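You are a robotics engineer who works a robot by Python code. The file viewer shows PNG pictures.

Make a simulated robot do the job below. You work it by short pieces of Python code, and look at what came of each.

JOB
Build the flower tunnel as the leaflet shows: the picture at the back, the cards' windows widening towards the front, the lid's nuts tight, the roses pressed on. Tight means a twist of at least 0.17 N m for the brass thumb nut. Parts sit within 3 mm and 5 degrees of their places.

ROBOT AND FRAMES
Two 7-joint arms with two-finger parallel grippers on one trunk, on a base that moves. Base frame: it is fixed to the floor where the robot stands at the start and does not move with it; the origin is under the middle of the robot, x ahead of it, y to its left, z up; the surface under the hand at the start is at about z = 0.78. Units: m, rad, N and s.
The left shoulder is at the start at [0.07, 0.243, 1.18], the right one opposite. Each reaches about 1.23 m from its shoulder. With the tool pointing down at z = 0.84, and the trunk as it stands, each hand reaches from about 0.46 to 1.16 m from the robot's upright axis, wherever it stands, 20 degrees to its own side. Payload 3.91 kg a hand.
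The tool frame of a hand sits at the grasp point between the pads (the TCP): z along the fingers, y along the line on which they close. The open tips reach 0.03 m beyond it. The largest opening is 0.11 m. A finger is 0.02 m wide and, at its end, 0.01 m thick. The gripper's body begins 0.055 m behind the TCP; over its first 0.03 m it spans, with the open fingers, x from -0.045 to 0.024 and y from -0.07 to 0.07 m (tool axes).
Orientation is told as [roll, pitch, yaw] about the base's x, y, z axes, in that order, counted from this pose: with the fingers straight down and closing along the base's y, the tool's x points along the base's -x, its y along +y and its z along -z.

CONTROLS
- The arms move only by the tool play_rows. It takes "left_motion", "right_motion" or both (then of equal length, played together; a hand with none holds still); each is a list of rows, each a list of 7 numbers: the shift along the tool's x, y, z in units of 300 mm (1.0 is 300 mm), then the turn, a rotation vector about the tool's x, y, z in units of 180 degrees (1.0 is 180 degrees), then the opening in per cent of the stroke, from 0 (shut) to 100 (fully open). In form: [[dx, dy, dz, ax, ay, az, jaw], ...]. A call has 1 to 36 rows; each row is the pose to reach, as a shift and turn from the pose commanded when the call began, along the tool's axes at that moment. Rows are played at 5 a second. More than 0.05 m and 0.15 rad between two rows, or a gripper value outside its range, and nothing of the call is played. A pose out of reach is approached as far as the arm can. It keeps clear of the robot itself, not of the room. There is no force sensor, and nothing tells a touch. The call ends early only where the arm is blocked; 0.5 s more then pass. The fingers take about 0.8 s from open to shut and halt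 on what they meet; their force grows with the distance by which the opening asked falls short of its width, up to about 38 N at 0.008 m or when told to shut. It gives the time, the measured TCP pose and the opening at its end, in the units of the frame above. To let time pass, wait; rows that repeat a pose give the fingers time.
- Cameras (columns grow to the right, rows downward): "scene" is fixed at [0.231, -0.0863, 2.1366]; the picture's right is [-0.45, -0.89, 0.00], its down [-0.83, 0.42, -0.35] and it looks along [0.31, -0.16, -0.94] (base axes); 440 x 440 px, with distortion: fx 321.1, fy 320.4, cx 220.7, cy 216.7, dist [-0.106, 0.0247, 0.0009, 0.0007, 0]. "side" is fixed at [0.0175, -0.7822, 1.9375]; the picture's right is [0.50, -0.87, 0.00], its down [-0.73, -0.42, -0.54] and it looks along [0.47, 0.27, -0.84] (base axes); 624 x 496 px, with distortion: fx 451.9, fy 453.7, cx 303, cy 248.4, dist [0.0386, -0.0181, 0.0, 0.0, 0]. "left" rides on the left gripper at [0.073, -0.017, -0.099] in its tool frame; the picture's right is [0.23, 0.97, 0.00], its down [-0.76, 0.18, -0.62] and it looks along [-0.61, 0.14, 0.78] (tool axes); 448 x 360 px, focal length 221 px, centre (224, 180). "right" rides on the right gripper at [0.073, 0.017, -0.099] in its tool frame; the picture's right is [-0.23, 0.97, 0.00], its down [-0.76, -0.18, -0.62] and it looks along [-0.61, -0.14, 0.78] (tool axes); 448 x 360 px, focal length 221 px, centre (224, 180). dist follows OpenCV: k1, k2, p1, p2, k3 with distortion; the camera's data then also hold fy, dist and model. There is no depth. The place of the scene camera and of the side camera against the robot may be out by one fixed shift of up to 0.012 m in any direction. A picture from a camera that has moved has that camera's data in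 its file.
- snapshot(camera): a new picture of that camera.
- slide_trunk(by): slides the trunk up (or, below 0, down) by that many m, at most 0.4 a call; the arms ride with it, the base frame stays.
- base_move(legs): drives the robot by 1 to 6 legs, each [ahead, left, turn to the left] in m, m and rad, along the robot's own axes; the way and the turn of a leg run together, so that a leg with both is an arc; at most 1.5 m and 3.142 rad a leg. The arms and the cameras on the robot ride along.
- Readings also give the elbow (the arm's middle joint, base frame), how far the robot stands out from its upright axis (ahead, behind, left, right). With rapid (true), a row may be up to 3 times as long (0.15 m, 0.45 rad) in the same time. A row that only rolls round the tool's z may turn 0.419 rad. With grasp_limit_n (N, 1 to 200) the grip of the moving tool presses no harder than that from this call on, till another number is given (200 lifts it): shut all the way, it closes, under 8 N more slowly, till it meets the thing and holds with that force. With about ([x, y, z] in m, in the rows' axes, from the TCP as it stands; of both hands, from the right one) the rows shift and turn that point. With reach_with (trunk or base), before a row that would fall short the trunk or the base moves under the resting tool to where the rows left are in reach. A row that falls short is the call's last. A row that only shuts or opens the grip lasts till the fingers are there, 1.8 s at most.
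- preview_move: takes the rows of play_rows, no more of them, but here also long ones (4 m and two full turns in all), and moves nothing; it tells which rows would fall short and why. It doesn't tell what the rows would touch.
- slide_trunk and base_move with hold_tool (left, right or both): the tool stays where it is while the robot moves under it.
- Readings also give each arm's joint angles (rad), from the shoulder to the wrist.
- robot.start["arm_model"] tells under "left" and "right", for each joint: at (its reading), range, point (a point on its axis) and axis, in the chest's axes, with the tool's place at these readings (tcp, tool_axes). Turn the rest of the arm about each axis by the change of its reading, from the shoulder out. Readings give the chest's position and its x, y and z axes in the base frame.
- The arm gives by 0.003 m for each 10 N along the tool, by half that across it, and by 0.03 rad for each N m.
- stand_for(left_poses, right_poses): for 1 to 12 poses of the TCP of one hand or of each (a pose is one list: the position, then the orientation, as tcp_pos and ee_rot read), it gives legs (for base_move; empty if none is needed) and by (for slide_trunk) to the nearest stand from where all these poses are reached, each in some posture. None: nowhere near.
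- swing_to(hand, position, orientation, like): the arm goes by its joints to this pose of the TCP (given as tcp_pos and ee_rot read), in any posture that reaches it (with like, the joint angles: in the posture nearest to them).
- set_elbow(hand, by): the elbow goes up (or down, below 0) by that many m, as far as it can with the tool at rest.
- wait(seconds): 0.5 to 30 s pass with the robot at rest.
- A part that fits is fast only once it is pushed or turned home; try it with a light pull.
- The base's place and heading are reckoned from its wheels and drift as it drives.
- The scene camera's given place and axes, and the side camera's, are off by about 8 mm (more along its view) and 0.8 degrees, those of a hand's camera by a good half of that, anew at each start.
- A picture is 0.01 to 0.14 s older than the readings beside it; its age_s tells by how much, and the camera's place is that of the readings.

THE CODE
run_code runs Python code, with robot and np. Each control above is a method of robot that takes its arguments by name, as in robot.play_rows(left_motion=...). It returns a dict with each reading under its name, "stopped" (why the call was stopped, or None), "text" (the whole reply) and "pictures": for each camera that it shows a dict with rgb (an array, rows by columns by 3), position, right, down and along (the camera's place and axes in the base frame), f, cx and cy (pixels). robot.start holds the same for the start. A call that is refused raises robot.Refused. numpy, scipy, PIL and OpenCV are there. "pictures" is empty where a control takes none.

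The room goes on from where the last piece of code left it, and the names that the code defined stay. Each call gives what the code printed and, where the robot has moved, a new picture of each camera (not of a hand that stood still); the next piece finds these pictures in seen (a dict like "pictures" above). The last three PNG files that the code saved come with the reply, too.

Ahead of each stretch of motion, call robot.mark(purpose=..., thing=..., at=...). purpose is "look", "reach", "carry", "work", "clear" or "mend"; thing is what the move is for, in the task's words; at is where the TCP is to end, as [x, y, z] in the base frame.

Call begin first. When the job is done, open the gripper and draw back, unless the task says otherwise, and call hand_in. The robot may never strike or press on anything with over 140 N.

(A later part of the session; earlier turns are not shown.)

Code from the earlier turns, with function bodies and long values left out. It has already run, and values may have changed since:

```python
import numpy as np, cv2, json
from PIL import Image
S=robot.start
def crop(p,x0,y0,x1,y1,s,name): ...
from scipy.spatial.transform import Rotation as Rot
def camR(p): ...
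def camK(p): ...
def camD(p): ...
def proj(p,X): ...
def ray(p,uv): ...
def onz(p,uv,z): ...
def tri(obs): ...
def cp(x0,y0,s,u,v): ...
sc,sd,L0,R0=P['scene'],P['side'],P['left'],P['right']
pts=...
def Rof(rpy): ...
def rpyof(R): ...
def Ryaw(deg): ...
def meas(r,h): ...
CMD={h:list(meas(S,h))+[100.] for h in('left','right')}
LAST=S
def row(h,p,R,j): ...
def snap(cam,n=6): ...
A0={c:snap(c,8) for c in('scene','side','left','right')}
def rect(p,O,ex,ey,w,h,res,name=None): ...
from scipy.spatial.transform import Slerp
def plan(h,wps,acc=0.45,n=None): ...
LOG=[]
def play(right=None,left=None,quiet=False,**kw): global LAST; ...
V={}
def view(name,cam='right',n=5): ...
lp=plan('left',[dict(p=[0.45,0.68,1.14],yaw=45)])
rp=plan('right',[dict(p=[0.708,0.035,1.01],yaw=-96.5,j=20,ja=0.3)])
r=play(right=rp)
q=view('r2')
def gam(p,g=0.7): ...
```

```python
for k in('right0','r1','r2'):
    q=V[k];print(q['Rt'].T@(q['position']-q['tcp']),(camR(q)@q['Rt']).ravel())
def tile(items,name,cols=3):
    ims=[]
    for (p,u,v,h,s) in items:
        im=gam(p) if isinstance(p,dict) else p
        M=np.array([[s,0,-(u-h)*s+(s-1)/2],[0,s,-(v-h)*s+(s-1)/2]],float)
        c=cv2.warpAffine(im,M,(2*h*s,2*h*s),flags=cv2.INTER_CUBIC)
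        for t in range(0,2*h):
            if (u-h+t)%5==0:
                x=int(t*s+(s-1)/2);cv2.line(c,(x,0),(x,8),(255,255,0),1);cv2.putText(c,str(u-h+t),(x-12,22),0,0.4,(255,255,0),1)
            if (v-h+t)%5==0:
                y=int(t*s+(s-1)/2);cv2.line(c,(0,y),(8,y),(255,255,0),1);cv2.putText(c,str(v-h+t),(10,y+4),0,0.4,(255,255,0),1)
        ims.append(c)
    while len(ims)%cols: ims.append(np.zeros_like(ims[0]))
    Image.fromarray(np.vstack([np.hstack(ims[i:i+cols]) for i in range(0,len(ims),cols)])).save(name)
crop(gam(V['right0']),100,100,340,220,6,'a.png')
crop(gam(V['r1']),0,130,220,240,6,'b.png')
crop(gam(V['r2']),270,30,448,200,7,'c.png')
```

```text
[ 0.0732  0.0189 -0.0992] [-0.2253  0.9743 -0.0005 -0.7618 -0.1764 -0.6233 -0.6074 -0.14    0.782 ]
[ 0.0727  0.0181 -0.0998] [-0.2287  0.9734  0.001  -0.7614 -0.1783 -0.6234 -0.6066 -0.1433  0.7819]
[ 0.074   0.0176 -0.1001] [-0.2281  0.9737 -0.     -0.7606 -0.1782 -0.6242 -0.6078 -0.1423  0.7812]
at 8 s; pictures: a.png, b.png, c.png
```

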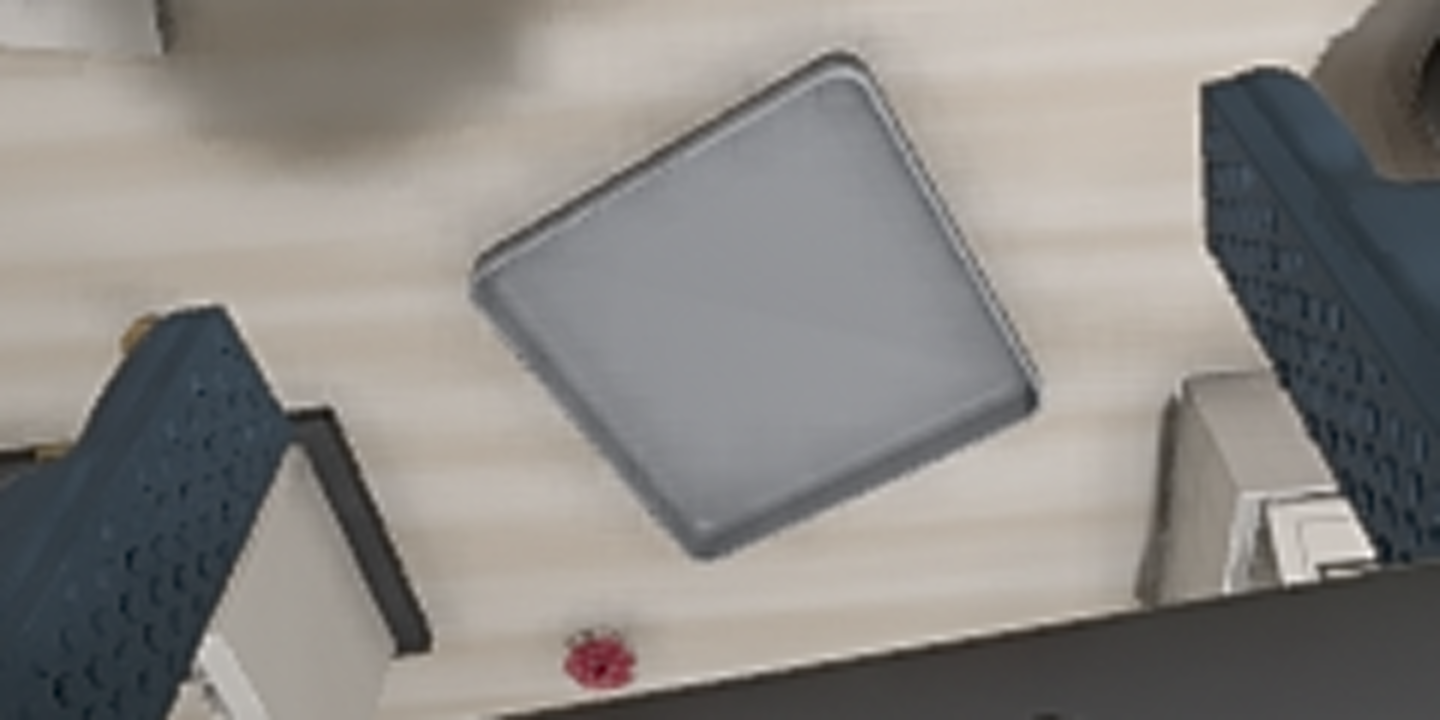

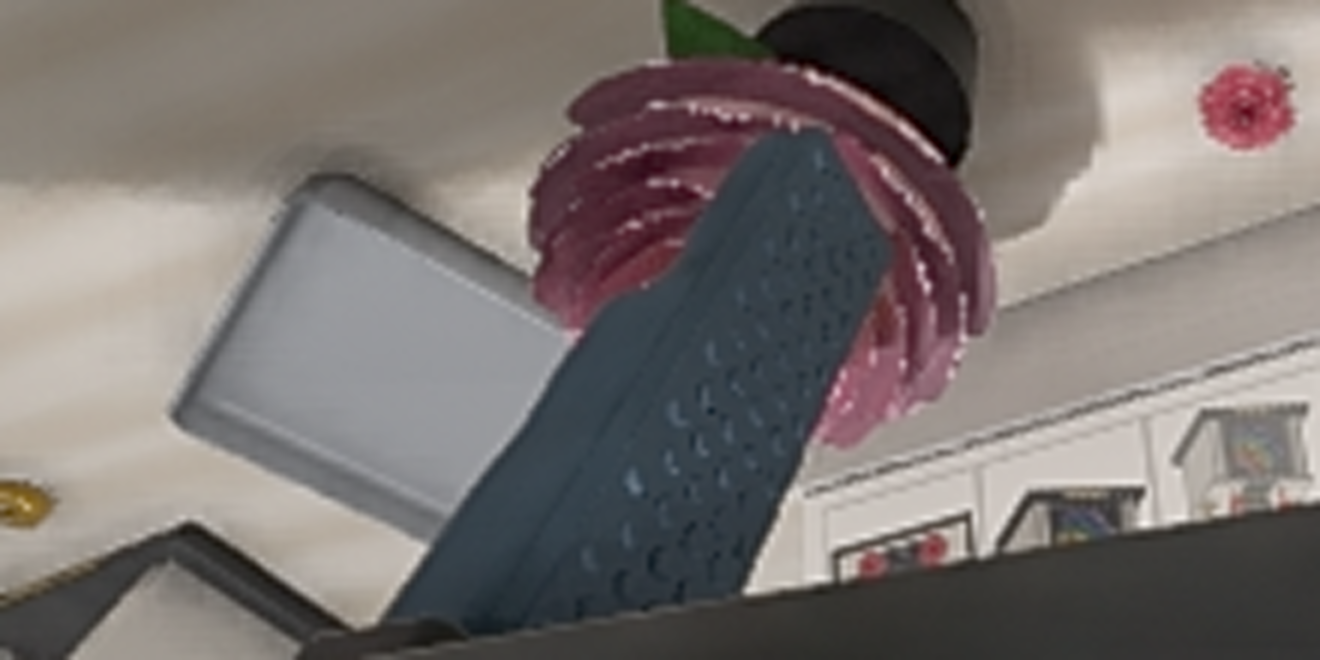

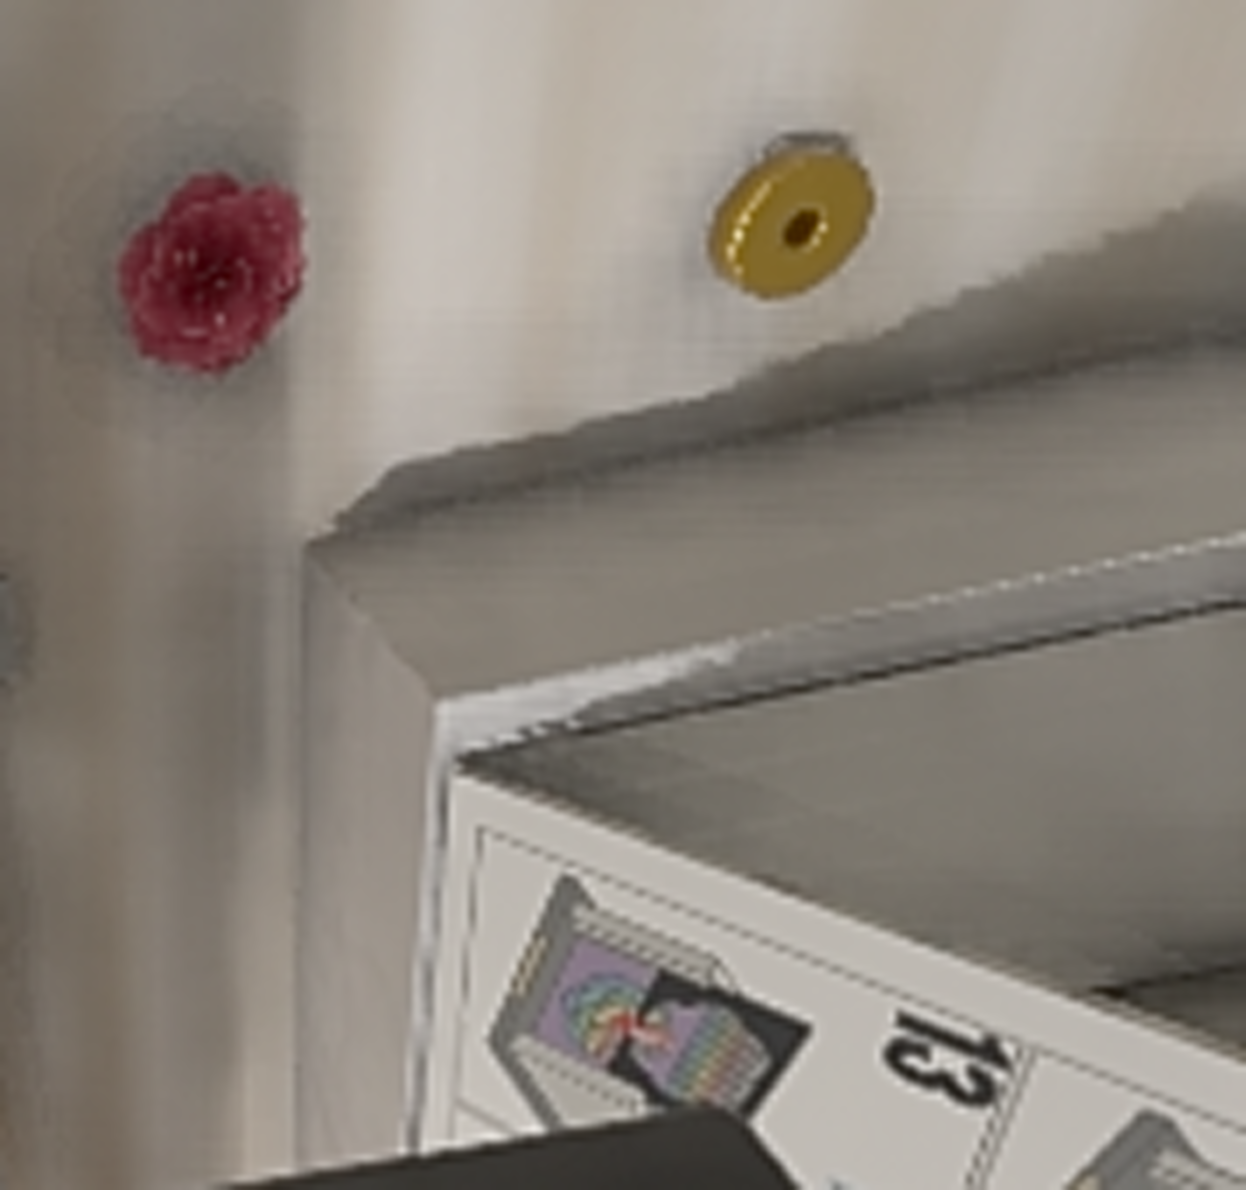

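```python
def rv(v): return Rot.from_rotvec(v).as_matrix()
def pj(q,C,Rc,X):
    Y=(np.atleast_2d(X)-C)@Rc.T;x=Y[:,0]/Y[:,2];y=Y[:,1]/Y[:,2]
    if 'dist' in q:
        k1,k2,p1,p2,k3=q['dist'];r2=x*x+y*y;f=1+k1*r2+k2*r2*r2+k3*r2**3
        x,y=x*f+2*p1*x*y+p2*(r2+2*x*x),y*f+p1*(r2+2*y*y)+2*p2*x*y
    return np.c_[q['f']*x+q['cx'],q.get('fy',q['f'])*y+q['cy']]
class BA:
    def __init__(s): s.x={};s.pr={};s.obs=[]
    def par(s,n,v,sig=None):
        if n not in s.x:
            s.x[n]=np.array(v,float).ravel().copy()
            if sig is not None: s.pr[n]=(s.x[n].copy(),np.broadcast_to(np.array(sig,float),s.x[n].shape).copy())
    def solve(s,free=None,obs=None,loss='soft_l1',verbose=True):
        names=[n for n in s.x if free is None or n in free];obs=s.obs if obs is None else obs
        idx=np.cumsum([0]+[len(s.x[n]) for n in names]);x=dict(s.x)
        def setv(v):
            for i,n in enumerate(names): x[n]=v[idx[i]:idx[i+1]]
        class Rec(dict):
            def __getitem__(d,k): d.used.add(k);return dict.__getitem__(d,k)
        deps=[]
        for nm,f in obs:
            d=Rec(x);d.used=set();f(d);deps.append(d.used)
        v=np.concatenate([s.x[n] for n in names])
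        for it in range(15):
            setv(v);rs=[np.ravel(f(x)) for nm,f in obs];off=np.cumsum([0]+[len(a) for a in rs]);r=np.concatenate(rs)
            J=np.zeros((len(r),len(v)))
            for i,n in enumerate(names):
                us=[k for k in range(len(obs)) if n in deps[k]]
                for c in range(idx[i],idx[i+1]):
                    v[c]+=1e-6
                    for k in us: J[off[k]:off[k+1],c]=(np.ravel(obs[k][1](x))-rs[k])/1e-6
                    v[c]-=1e-6
            w=1/np.sqrt(1+(r/1.5)**2) if loss else np.ones(len(r))
            H=J.T@(J*w[:,None])+np.eye(len(v))*1e-3;g=J.T@(w*r)
            for i,n in enumerate(names):
                if n in s.pr:
                    m,sg=s.pr[n];k=np.arange(idx[i],idx[i+1]);H[k,k]+=1/sg**2;g[k]+=(v[k]-m)/sg**2
            d=-np.linalg.solve(H,g);v=v+d
            if np.abs(d).max()<2e-6: break
        setv(v);Cv=np.linalg.inv(H);s.sd=getattr(s,'sd',{})
        for i,n in enumerate(names): s.x[n]=x[n].copy();s.sd[n]=np.sqrt(np.diag(Cv)[idx[i]:idx[i+1]])
        s.res={nm:np.ravel(f(s.x)) for nm,f in obs}
        if verbose:
            al=np.concatenate(list(s.res.values()));print('it',it,'rms',np.sqrt((al**2).mean()).round(2),'n',len(al))
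            for nm,a in s.res.items():
                if len(a)<=4 and np.abs(a).max()>2.5: print('  big',nm,a.round(1))
    def show(s,*ns):
        for n in ns: print(n,np.array2string(s.x[n],precision=5),'+-',np.array2string(s.sd[n],precision=5))
B=BA()
# nominal mount of the right camera in the tool
CT=np.array([0.0732,0.0172,-0.0993]);_a=np.array([-0.6070,-0.1415,0.7820]);_a/=np.linalg.norm(_a);_r=np.array([_a[1],-_a[0],0]);_r/=np.linalg.norm(_r);RT=np.array([_r,np.cross(_a,_r),_a])
print(RT)
for c in('right','left'): B.par('m_'+c,np.zeros(6),[0.008]*3+[0.005]*3)
for c in('scene','side'): B.par('m_'+c,np.zeros(6),[0.014]*3+[0.012]*3)
V['scene0']['cam']=V['scene1']['cam']='scene';V['side0']['cam']=V['side1']['cam']='side'
def campose(x,vn):
    q=V[vn];m=x['m_'+q['cam']];Rc=camR(q);C=q['position']
    if q['cam']=='right':
        n=x['n_'+vn];Rn=rv(n[:3]);Rc=Rc@Rn.T;C=C+n[3:]
    return C+Rc.T@m[3:],rv(m[:3])@Rc
def camtool(x):
    m=x['m_right'];return CT+RT.T@m[3:],rv(m[:3])@RT
def addview(vn):
    if V[vn]['cam']=='right': B.par('n_'+vn,np.zeros(6),[0.0012]*3+[0.0004]*3)
def ob(vn,pt,uv,sig=0.5,name=None):
    addview(vn)
    if isinstance(pt,str):
        key=pt;f=lambda x:x[key]
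    else: f=pt
    uv=np.array(uv,float)
    B.obs.append((f'{vn}:{name or pt}',lambda x:(pj(V[vn],*campose(x,vn),f(x))[0]-uv)/sig))
def obt(f,uv,sig=0.5,name=''):
    uv=np.array(uv,float)
    B.obs.append(('tool:'+name,lambda x:(pj(V['r1'],*camtool(x),f(x))[0]-uv)/sig))
B.par('fing',[0.01,0.03,0.0],[0.001,0.0005,0.0005])
def fp(sx,sy,g): return lambda x:np.array([sx*x['fing'][0],sy*(g/2+x['fing'][2]),x['fing'][1]])
obt(fp(1,1,.11),cp(100,100,6,1201,86),name='Rn');obt(fp(-1,1,.11),cp(100,100,6,1206,250),name='Rf')
obt(fp(1,-1,.11),cp(100,100,6,222,306),name='Ln');obt(fp(-1,-1,.11),cp(0,130,6,893,243),0.7,name='Lf')
obt(fp(1,1,.022),cp(140,110,9,826,175),name='Rn2');obt(fp(1,-1,.022),cp(140,110,9,516,249),name='Ln2')
# rack: centre x,y, yaw, pitch, card width, column offset, top z
B.par('rack',[0.614,-0.03,np.radians(-6.5),0.033,0.13,0.072,0.9])
cards={'pic':(5,1),'purple':(4,1),'dgrey':(3,1),'orange':(2,1),'blue':(1,1),'green':(0,1),'yellow':(5,-1),'red':(4,-1),'teal':(3,-1),'black':(2,-1),'lgrey':(1,-1),'pink':(0,-1)}
for c in cards: B.par('c_'+c,[0,0],[0.0006,0.0006])
def cardpt(c,side,dz=0):
    i,col=cards[c]
    def f(x):
        cx_,cy_,a,p,W,o,z=x['rack'];d=x['c_'+c];u=(i-2.5)*p+d[0];w=col*o+side*W/2+d[1]
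        return np.array([cx_+u*np.cos(a)-w*np.sin(a),cy_+u*np.sin(a)+w*np.cos(a),z+dz])
    return f
def oc(vn,c,side,uv,sig=0.5): ob(vn,cardpt(c,side),uv,sig,name=f'{c}{side}')
k=lambda u,v:cp(40,0,6,u,v)
for c,a,b in[('green',(39,486),(476,1106)),('blue',(199,439),(597,1089)),('orange',(400,382),(744,1060)),('dgrey',(609,324),None),('purple',(835,261),(1062,996)),('pic',(1068,188),None)]:
    oc('r2',c,1,k(*a),0.5 if c!='pic' else 1.)
    if b: oc('r2',c,-1,k(*b))
oc('r2','pink',1,k(521,1180),0.7);oc('r2','teal',1,cp(140,110,9,543,780),0.7)
k=lambda u,v:cp(190,0,6,u,v)
for c,a,b in[('lgrey',None,(73,261)),('black',(756,129),(129,404)),('teal',(778,320),(187,561)),('red',(797,509),(247,714)),('yellow',(808,629),(288,813)),('orange',None,(865,84)),('dgrey',None,(877,278)),('purple',None,(891,451)),('pic',None,(899,599))]:
    if a: oc('r1',c,1,k(*a))
    if b: oc('r1',c,-1,k(*b))
k=lambda u,v:cp(70,120,6,u,v)
for c,a,b in[('green',(357,368),None),('blue',(403,335),None),('orange',(453,296),None),('dgrey',(501,257),None),('purple',(549,217),None),('pic',(597,179),None),('pink',None,(767,633)),('lgrey',(621,464),(818,592)),('teal',(717,391),(914,512)),('red',(767,341),(963,458)),('yellow',(807,305),(1000,418))]:
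    if a: oc('side0',c,1,k(*a),0.6)
    if b: oc('side0',c,-1,k(*b),0.6)
for nm in['greenTL','picTL']: oc('scene0',nm[:-2],1,pts[nm][0][1],0.7)
oc('scene0','yellow',-1,pts['yelTR'][0][1],0.7);oc('scene0','pink',-1,pts['pinkTR'][0][1],0.7)
nmap={id(sc):'scene0',id(sd):'side0',id(L0):'left0',id(R0):'right0'}
for nm in['rose_frame','rose_leaf','rose_far','nutL','studL','studR','baseBL','baseFL','lidFL','lidFR','holeL','dahlia','leafTR']:
    B.par(nm,tri(pts[nm])[0])
    for p,uv in pts[nm]: ob(nmap[id(p)],nm,uv,0.8)
ob('r1','rose_leaf',cp(190,0,6,972,688),0.8);ob('r2','rose_leaf',cp(270,30,7,213,272),0.8);ob('r2','nutL',cp(270,30,7,801,229),0.6)
B.par('rose_mid',[0.73,-0.268,0.795]);ob('r1','rose_mid',cp(190,0,6,106,888),0.7);ob('scene0','rose_mid',cp(110,100,5,485,562),0.7)
ob('r1','baseFL',cp(0,130,6,190,523),0.8)
B.solve();B.show('m_right','m_scene','m_side','fing','rack','n_r1','n_r2','n_right0','rose_leaf','nutL','studL','studR','baseFL','baseBL','lidFL','lidFR')
for c in cards: print(c,cardpt(c,0)(B.x),B.x['c_'+c])
print(camtool(B.x))
```

```text
[[-0.227   0.9739  0.    ]
 [-0.7616 -0.1775 -0.6233]
 [-0.607  -0.1415  0.782 ]]
it 10 rms 1.66 n 180
  big r2:teal1 [ -6.3 -18.4]
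  big r1:lgrey-1 [-1.4 -3.5]
  big r1:red1 [-0.3 -4.6]
  big r1:red-1 [-1.  -3.7]
m_right [ 0.0014   0.00421 -0.00434  0.00496  0.0016  -0.00342] +- [0.00378 0.00299 0.00243 0.00053 0.00066 0.00096]
m_scene [-0.00249  0.00015  0.00258  0.0032  -0.00428  0.00677] +- [0.0059  0.00538 0.00294 0.00789 0.00806 0.00435]
m_side [-0.00449 -0.0051  -0.00832  0.0045   0.00481  0.00582] +- [0.00536 0.00439 0.00256 0.00589 0.00699 0.0045 ]
fing [0.00951 0.03003 0.00052] +- [0.00021 0.0005  0.00025]
rack [ 0.62362 -0.03716 -0.11535  0.03324  0.12948  0.07476  0.89659] +- [0.00066 0.00061 0.00274 0.00019 0.00045 0.0003  0.00122]
n_r1 [ 0.00059 -0.00024 -0.00008  0.00005  0.00015  0.00011] +- [0.00111 0.00111 0.00111 0.00038 0.00038 0.00038]
n_r2 [ 0.00004  0.00037  0.00012 -0.00008 -0.0001  -0.0001 ] +- [0.00116 0.00118 0.00114 0.00039 0.00039 0.00038]
n_right0 [-0.00029 -0.00006 -0.00018  0.00001 -0.00006 -0.     ] +- [0.00117 0.00116 0.00116 0.00039 0.0004  0.0004 ]
rose_leaf [0.80558 0.00864 0.79165] +- [0.00114 0.00103 0.003  ]
nutL [ 0.90991 -0.02182  0.79162] +- [0.00247 0.00174 0.0049 ]
studL [ 0.76509 -0.86379  0.91149] +- [0.00555 0.00343 0.00783]
studR [ 0.75616 -1.01233  0.90757] +- [0.00604 0.00453 0.00853]
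baseFL [ 0.70047 -0.83937  0.7801 ] +- [0.00249 0.00267 0.00334]
baseBL [ 0.83854 -0.84998  0.78197] +- [0.00541 0.00354 0.00699]
lidFL [ 0.43068 -0.79359  0.78071] +- [0.00195 0.00271 0.00548]
lidFR [ 0.37885 -0.9565   0.78232] +- [0.00225 0.00347 0.00431]
pic [0.7152 0.0273 0.8966] [ 0.0005 -0.0002]
purple [0.6817 0.0312 0.8966] [-0.     -0.0002]
dgrey [0.6479 0.0352 0.8966] [-0.0009 -0.0001]
orange [0.6145 0.0392 0.8966] [-0.0012  0.0001]
blue [0.5813 0.0433 0.8966] [-0.0014  0.0003]
green [0.5513 0.0467 0.8966] [0.0016 0.0002]
yellow [ 0.6976 -0.1212  0.8966] [ 0.0001 -0.0002]
red [ 0.6663 -0.1175  0.8966] [ 0.0018 -0.0001]
teal [ 0.6309 -0.1136  0.8966] [-0.0006 -0.0003]
black [ 0.5971 -0.1092  0.8966] [-0.0014  0.0002]
lgrey [ 0.5667 -0.1054  0.8966] [0.0012 0.0004]
pink [ 0.5329 -0.1018  0.8966] [0.0004 0.0001]
(array([ 0.0729,  0.0222, -0.103 ]), array([[-0.2329,  0.9725,  0.0006],
       [-0.7597, -0.1816, -0.6244],
       [-0.6071, -0.1458,  0.7811]]))
at 8 s; pictures: none, as the robot has not moved
```

```python
B.obs=[o for o in B.obs if o[0]!='r2:teal1']
for c in cards: B.pr['c_'+c]=(np.zeros(2),np.array([0.0017,0.0005]))
B.solve();B.show('m_right','fing','rack')
for c in cards: print(c,cardpt(c,0)(B.x),B.x['c_'+c])
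def toolfromcam(q):
    Rt=camR(q).T@RT;u,s_,vt=np.linalg.svd(Rt);Rt=u@vt
    return q['position']-Rt@CT,Rt
def est(q):
    p,R=toolfromcam(q);R=rv(0.4*Rot.from_matrix(q['Rt']@R.T).as_rotvec())@R
    return 0.6*p+0.4*q['tcp'],R
def err(q):
    p,R=est(q);return p-q['cmd'][0],Rot.from_matrix(R@q['cmd'][1].T).as_rotvec()
def slotpos(c):
    x=dict(B.x);x['c_'+c]=B.x['c_'+c]*[0.3,1];return cardpt(c,0)(x)
e,er=err(V['r2']);print(e,np.degrees(er))
RACKYAW=np.degrees(B.x['rack'][2])-90
g=slotpos('pic')+[0,0,0.014];print(g,RACKYAW)
robot.mark(purpose='reach',thing='picture card',at=list(map(float,g)))
Rg=Ryaw(RACKYAW)
r=play(right=plan('right',[dict(p=g-e+[0,0,0.04],R=Rg,r=0.015,v=0.15),dict(p=g-e,v=0.08)]))
q=view('r3');print(toolfromcam(q)[0],err(q))
def draw(vn,segs,box=(0,0,448,260),s=3,name='a.png',col=(0,255,255),pts_=()):
    q=V[vn];addview(vn);x0,y0,x1,y1=box
    im=cv2.resize(gam(q)[y0:y1,x0:x1],None,fx=s,fy=s,interpolation=cv2.INTER_CUBIC);C,Rc=campose(B.x,vn)
    t=lambda X:((pj(q,C,Rc,X)-[x0,y0]+.5)*s-.5)
    for a,b in segs:
        if min((np.array(a)-C)@Rc[2],(np.array(b)-C)@Rc[2])<0.01: continue
        u=(t(np.array([a,b]))*16).astype(int);cv2.line(im,tuple(map(int,u[0])),tuple(map(int,u[1])),col,1,cv2.LINE_AA,4)
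    for a in pts_:
        u=(t(np.array(a))*16).astype(int)[0];cv2.circle(im,tuple(map(int,u)),40,(255,0,255),1,cv2.LINE_AA,4)
    if name: Image.fromarray(im).save(name)
    return im
racksegs=lambda:[(cardpt(c,1)(B.x),cardpt(c,-1)(B.x)) for c in cards]
draw('r3',racksegs(),box=(0,0,340,240),s=4)
```

```text
it 5 rms 0.46 n 178
m_right [ 0.00363  0.00163 -0.00562  0.00451  0.00128 -0.00374] +- [0.00372 0.00304 0.00244 0.00054 0.00066 0.00095]
fing [0.00956 0.03003 0.00057] +- [0.00021 0.0005  0.00025]
rack [ 0.62436 -0.03707 -0.11808  0.0331   0.12935  0.07461  0.89713] +- [0.00081 0.0006  0.00279 0.00033 0.00046 0.00029 0.00122]
pic [0.7158 0.0273 0.8971] [0.0005 0.    ]
purple [0.682  0.0311 0.8971] [-0.0004 -0.0001]
dgrey [0.6479 0.0352 0.8971] [-0.0017 -0.0001]
orange [0.6146 0.0392 0.8971] [-0.0021 -0.    ]
blue [0.5813 0.0432 0.8971] [-0.0026  0.0001]
green [0.5531 0.0466 0.8971] [0.0021 0.0001]
yellow [ 0.6979 -0.121   0.8971] [ 0.0002 -0.    ]
red [ 0.669  -0.1176  0.8971] [ 0.0041 -0.0001]
teal [ 0.6306 -0.1131  0.8971] [-0.0014 -0.0001]
black [ 0.5967 -0.1088  0.8971] [-0.0025  0.0001]
lgrey [ 0.5686 -0.1054  0.8971] [0.0024 0.0002]
pink [ 0.5347 -0.1015  0.8971] [0.0013 0.    ]
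[-0.004   0.0017  0.0013] [ 0.0792  0.0561 -0.1374]
[0.7155 0.0273 0.9111] -96.76576205722728
right rows 6 t 10.3 pos [0.7145 0.0249 0.912 ] err mm [-4.9 -0.7  2.2] roterr deg [ 0.22 -0.08  0.28] gap 0.0223 q [1.381, 0.475, -1.475, 1.831, -1.738, 1.614, -0.115] elbow [0.5594, -0.4573, 1.0845] chest [0.0078, 0.0053, 1.1774]
[0.7151 0.0274 0.911 ] (array([-0.0046,  0.0008,  0.0016]), array([ 0.0034, -0.0009,  0.0047]))
at 10 s; pictures: scene, right, side, a.png
```

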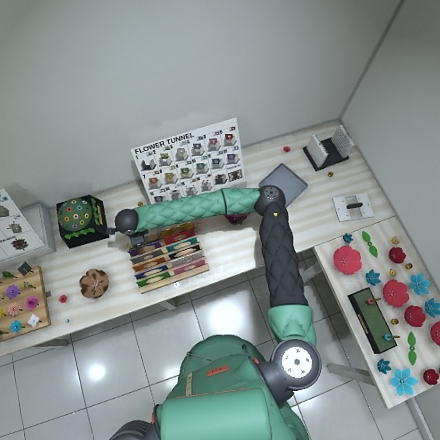

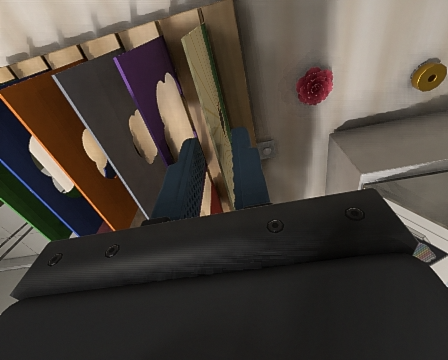

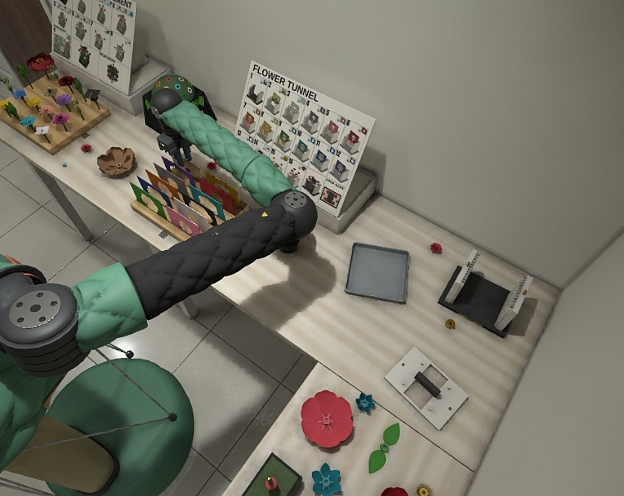

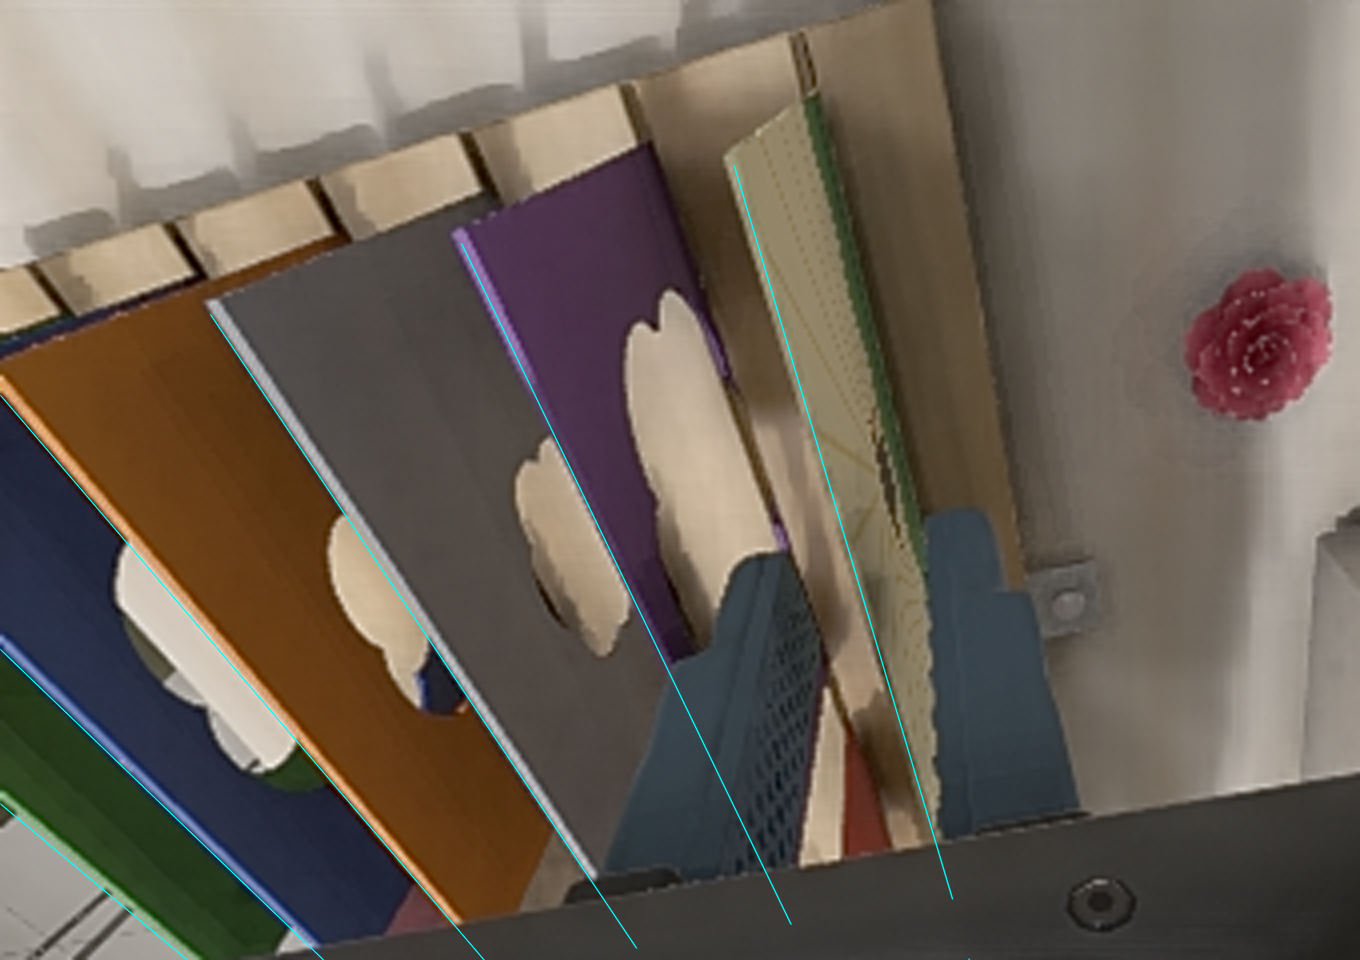

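```python
k=lambda u,v:cp(0,0,4,u,v)
oc('r3','pic',1,k(728,155),0.7);oc('r3','purple',1,k(459,230));oc('r3','dgrey',1,k(212,300))
B.par('nutL',[0,0,0]);ob('r3','rose_leaf',k(1265,350),0.9)
B.solve();B.show('m_right','fing','rack','n_r1','n_r2','n_r3')
print(robot.snapshot(camera='right')['pictures']['right']['position'],q['position'])
robot.mark(purpose='carry',thing='picture card',at=[0.81,-0.94,1.04])
p0=CMD['right'][0].copy();R_=CMD['right'][1]
r=play(right=[(p0,R_,0.)])
q=view('r4');print(toolfromcam(q)[0],err(q))
crop(gam(q),120,0,320,230,5,'a.png')
r=play(right=plan('right',[dict(p=p0+[0,0,0.025],v=0.07),dict(p=p0+[0,0,0.15],v=0.2)]))
q=view('r5');print(toolfromcam(q)[0],err(q))
crop(gam(q),120,0,320,230,5,'b.png')
```

```text
it 4 rms 0.49 n 186
m_right [ 0.00003  0.00352 -0.00478  0.00483  0.00181 -0.00358] +- [0.00307 0.00277 0.00231 0.0005  0.00058 0.00095]
fing [0.00954 0.03003 0.00057] +- [0.00021 0.0005  0.00025]
rack [ 0.62396 -0.03678 -0.11781  0.03319  0.12979  0.07484  0.89594] +- [0.00071 0.00054 0.0027  0.00032 0.0004  0.00026 0.00102]
n_r1 [ 0.00051 -0.00017 -0.00005 -0.00002  0.00016  0.00005] +- [0.0011  0.0011  0.00109 0.00037 0.00037 0.00038]
n_r2 [ 0.00028 -0.00026 -0.00017  0.00008  0.00018 -0.00015] +- [0.00111 0.00111 0.00111 0.00034 0.00034 0.00037]
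n_r3 [-0.00012  0.0004   0.00023 -0.00012 -0.00026  0.0001 ] +- [0.00117 0.00116 0.00117 0.00034 0.00033 0.00037]
[0.7404 0.0979 1.0105] [0.7404 0.0979 1.0105]
right rows 1 t 11.0 pos [0.7159 0.0261 0.9129] err mm [-3.5  0.5  3.1] roterr deg [-0.   -0.52 -0.06] gap 0.0003 q [1.382, 0.475, -1.475, 1.833, -1.745, 1.614, -0.106] elbow [0.5594, -0.4573, 1.0845] chest [0.0081, 0.0051, 1.1774]
[0.7167 0.0271 0.9124] (array([-0.003 ,  0.0011,  0.0028]), array([ 0.    , -0.0088, -0.0014]))
right rows 7 t 12.8 pos [0.7155 0.0251 1.0618] err mm [-3.9 -0.5  2. ] roterr deg [ 0.1  -0.13  0.11] gap 0.0003 q [1.531, 0.463, -1.374, 1.829, -1.569, 1.747, -0.093] elbow [0.5701, -0.4546, 1.1688] chest [0.009, 0.0043, 1.1785]
[0.7173 0.0276 1.0604] (array([-0.0028,  0.001 ,  0.0011]), array([ 0.0022, -0.0025,  0.002 ]))
at 13 s; pictures: scene, right, side, a.png, b.png
```

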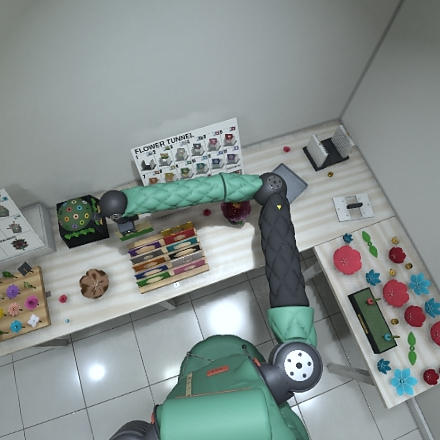

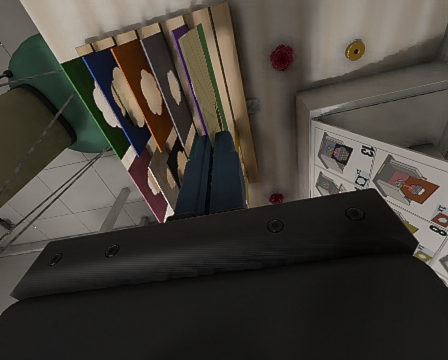

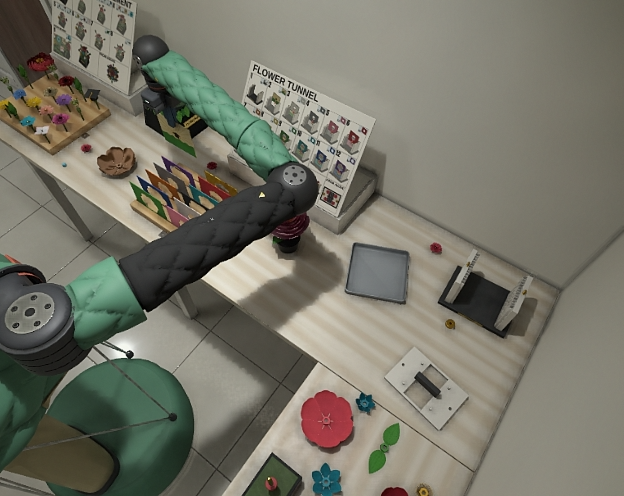

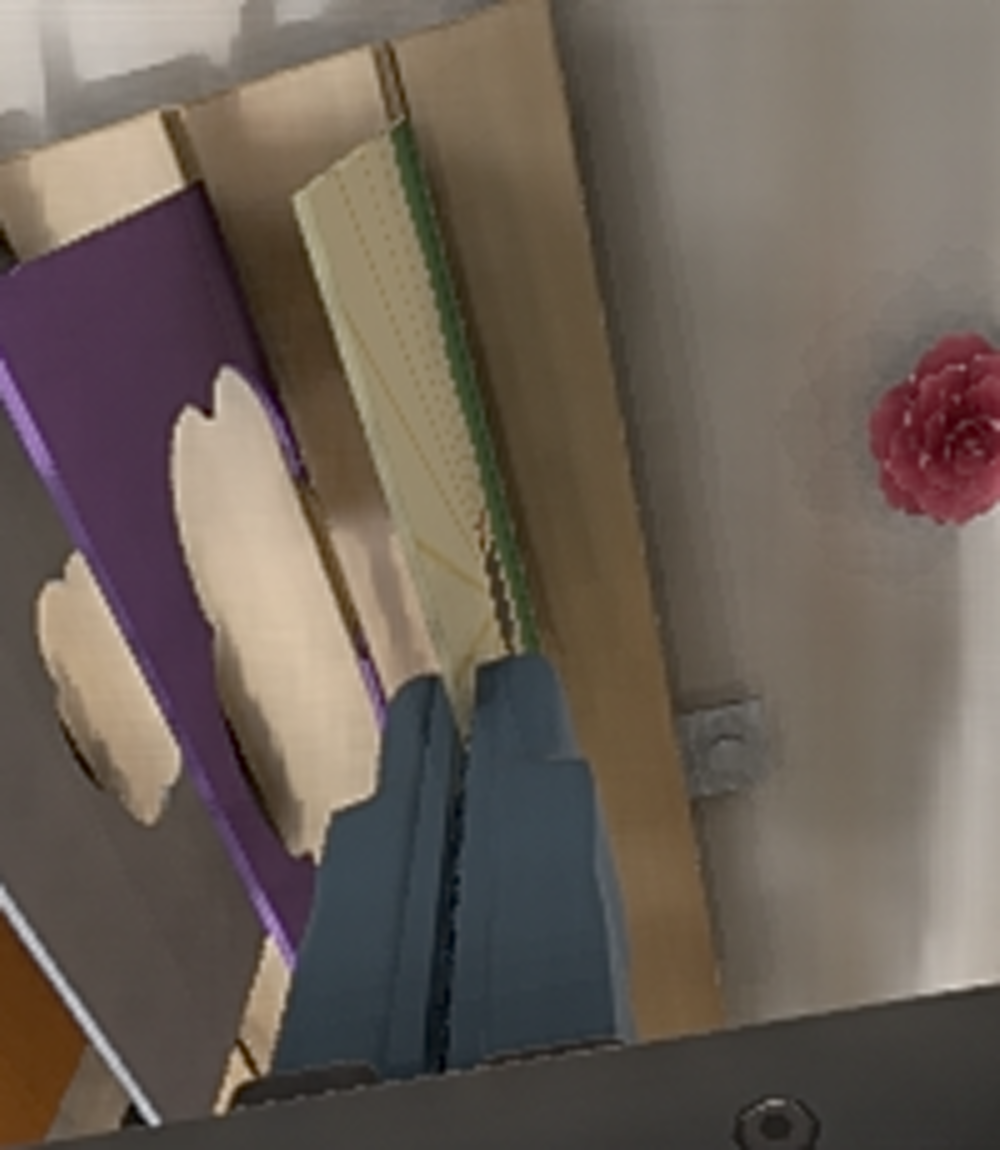

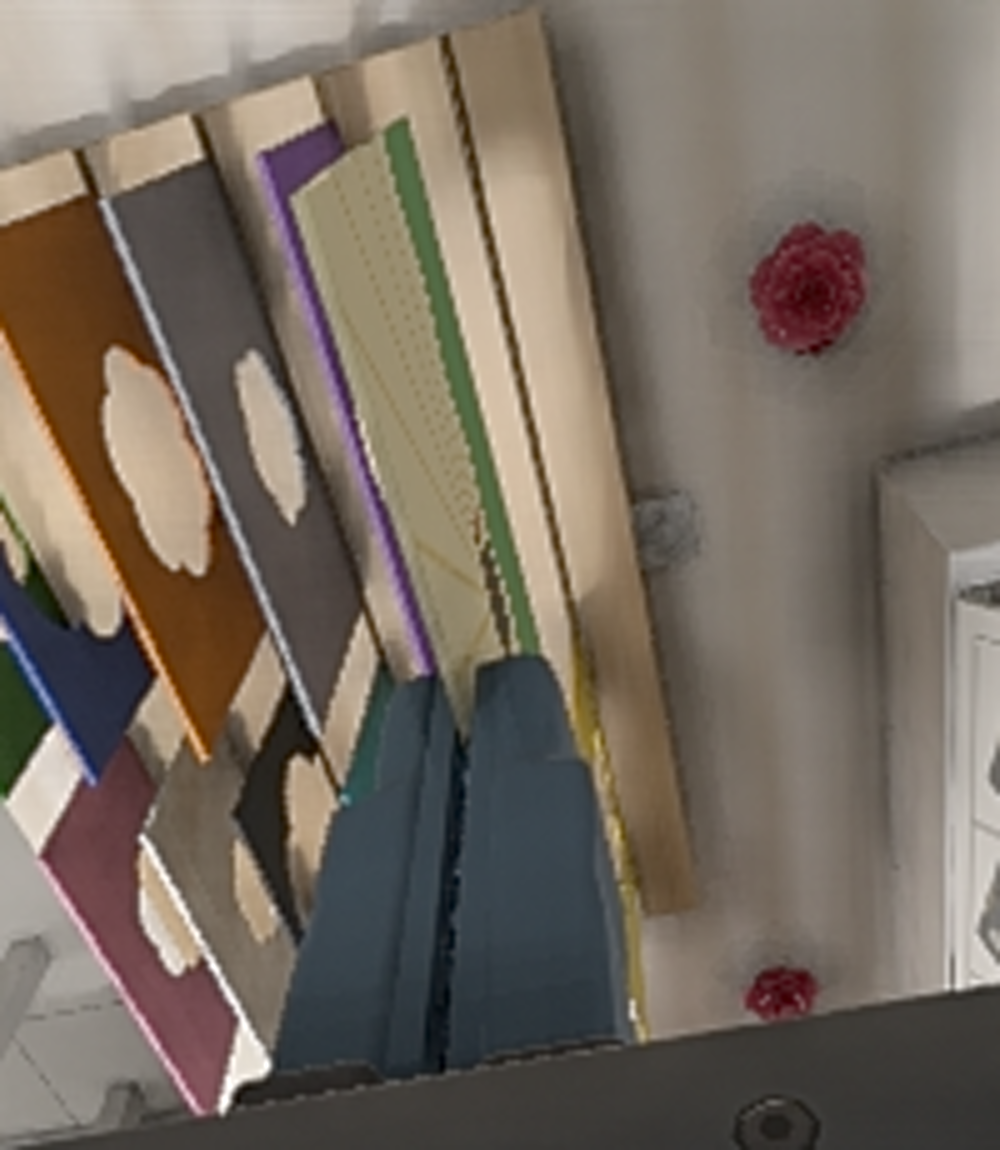

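```python
k=lambda u,v:cp(120,0,5,u,v)
oc('r5','purple',1,k(262,153));oc('r5','dgrey',1,k(104,200));oc('r5','dgrey',-1,k(321,745),0.8);oc('r5','orange',-1,k(207,763));oc('r5','blue',-1,k(93,783));oc('r5','pink',1,k(42,857));oc('r5','lgrey',1,k(143,836));oc('r5','teal',1,k(346,797),0.8)
ob('r5','rose_leaf',k(809,290),0.9);ob('r5','rose_mid',k(782,993),0.9)
B.par('cardH',[0.11]);B.par('h_pic',[0,0.015,0,0,0],[0.003,0.003,0.006,0.005,0.003]) # dx, top z, in-plane turn, lean, twist
def held(c,side,down,face=0):
    def f(x):
        h=x['h_'+c];W=x['rack'][4]
        return np.array([h[0],0,0.022])+rv([h[3],h[2],h[4]])@np.array([side*W/2,face,h[1]-0.022+down*x['cardH'][0]])
    return f
obt(held('pic',1,0),k(293,195),0.6,'pic_top');obt(held('pic',1,1,0.001),k(406,116),0.6,'pic_bot')
B.solve();B.show('m_right','fing','rack','cardH','h_pic','n_r1','n_r2','n_r3','n_r5')
robot.mark(purpose='carry',thing='picture card',at=[0.81,-0.94,1.04])
r=play(right=plan('right',[dict(p=[0.735,-0.36,1.105],r=0.2,yaw=-95.5),dict(p=[0.785,-0.86,1.075],yaw=-94)]))
q=view('f1',n=8);print(toolfromcam(q)[0],err(q))
crop(gam(q),40,0,300,220,5,'a.png')
```

```text
it 5 rms 0.51 n 210
m_right [ 0.00156  0.00667 -0.00366  0.00544  0.0015  -0.00319] +- [0.0025  0.00232 0.0022  0.00042 0.00052 0.00094]
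fing [0.00949 0.03009 0.00049] +- [0.00021 0.00049 0.00025]
rack [ 0.62429 -0.03713 -0.11856  0.03318  0.12996  0.07488  0.89542] +- [0.00068 0.00052 0.00257 0.00032 0.00038 0.00025 0.00098]
cardH [0.10171] +- [0.00702]
h_pic [ 0.0006   0.01245 -0.0023  -0.00098 -0.00083] +- [0.00043 0.00177 0.00415 0.0049  0.00289]
n_r1 [ 0.001   -0.00022  0.00015 -0.00001  0.00027  0.00012] +- [0.00108 0.00108 0.00107 0.00037 0.00037 0.00037]
n_r2 [ 0.00035 -0.00115  0.00012  0.00043  0.00015 -0.0003 ] +- [0.00106 0.00106 0.00109 0.00032 0.00031 0.00035]
n_r3 [-0.00019  0.00011  0.00028  0.0001  -0.00033 -0.00005] +- [0.00117 0.00115 0.00117 0.00033 0.00032 0.00037]
n_r5 [-0.00028  0.00157 -0.00031 -0.00058 -0.00001  0.00023] +- [0.00106 0.00105 0.00111 0.00034 0.00034 0.00037]
right rows 22 t 18.1 pos [ 0.7842 -0.8593  1.0755] err mm [-0.8  0.7  0.5] roterr deg [-0.17  0.07 -0.19] gap 0.0003 q [1.531, 1.197, -1.304, 1.03, -1.705, 1.754, -1.681] elbow [0.2998, -0.7337, 1.1822] chest [0.0067, -0.001, 1.181]
[ 0.7852 -0.8576  1.0767] (array([-0.0002,  0.0017,  0.0012]), array([-0.003 ,  0.0016, -0.0041]))
at 18 s; pictures: scene, right, side, a.png
```

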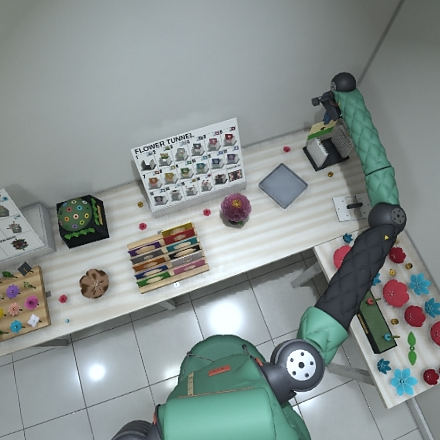

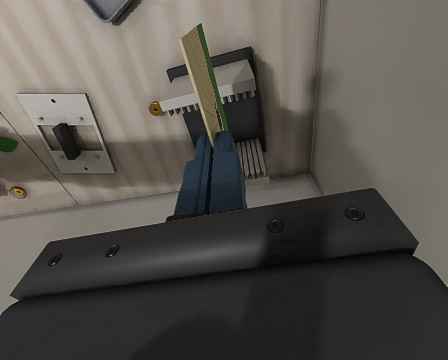

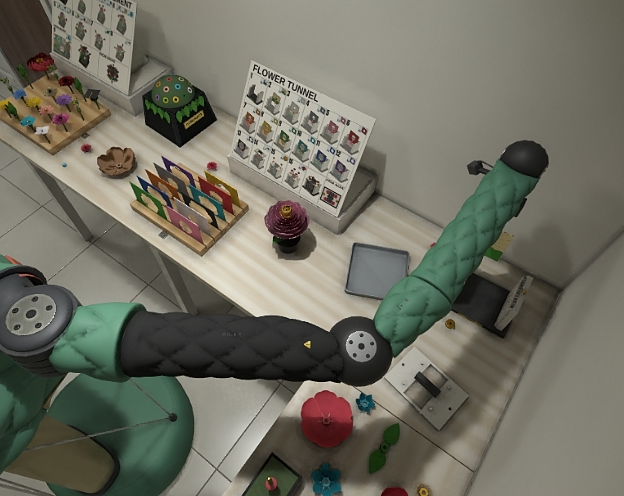

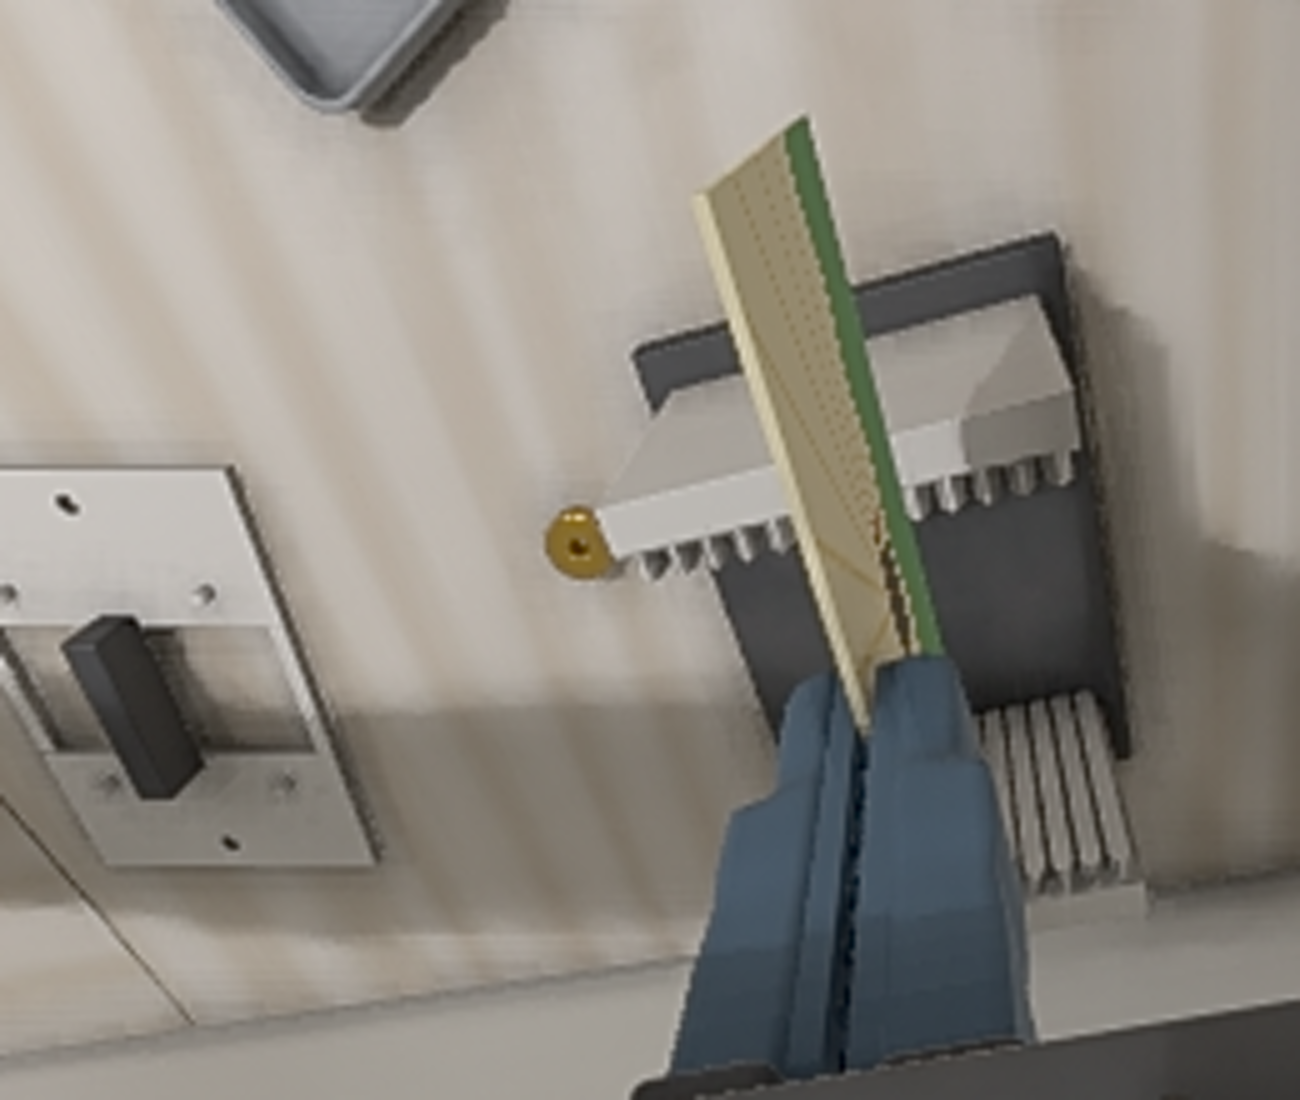

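```python
crop(gam(V['f1']),150,40,270,125,12,'a.png')
crop(gam(V['f1']),220,125,285,195,14,'b.png')
crop(gam(V['scene1']),295,120,360,180,16,'c.png')
```

```text
at 18 s; pictures: a.png, b.png, c.png
```

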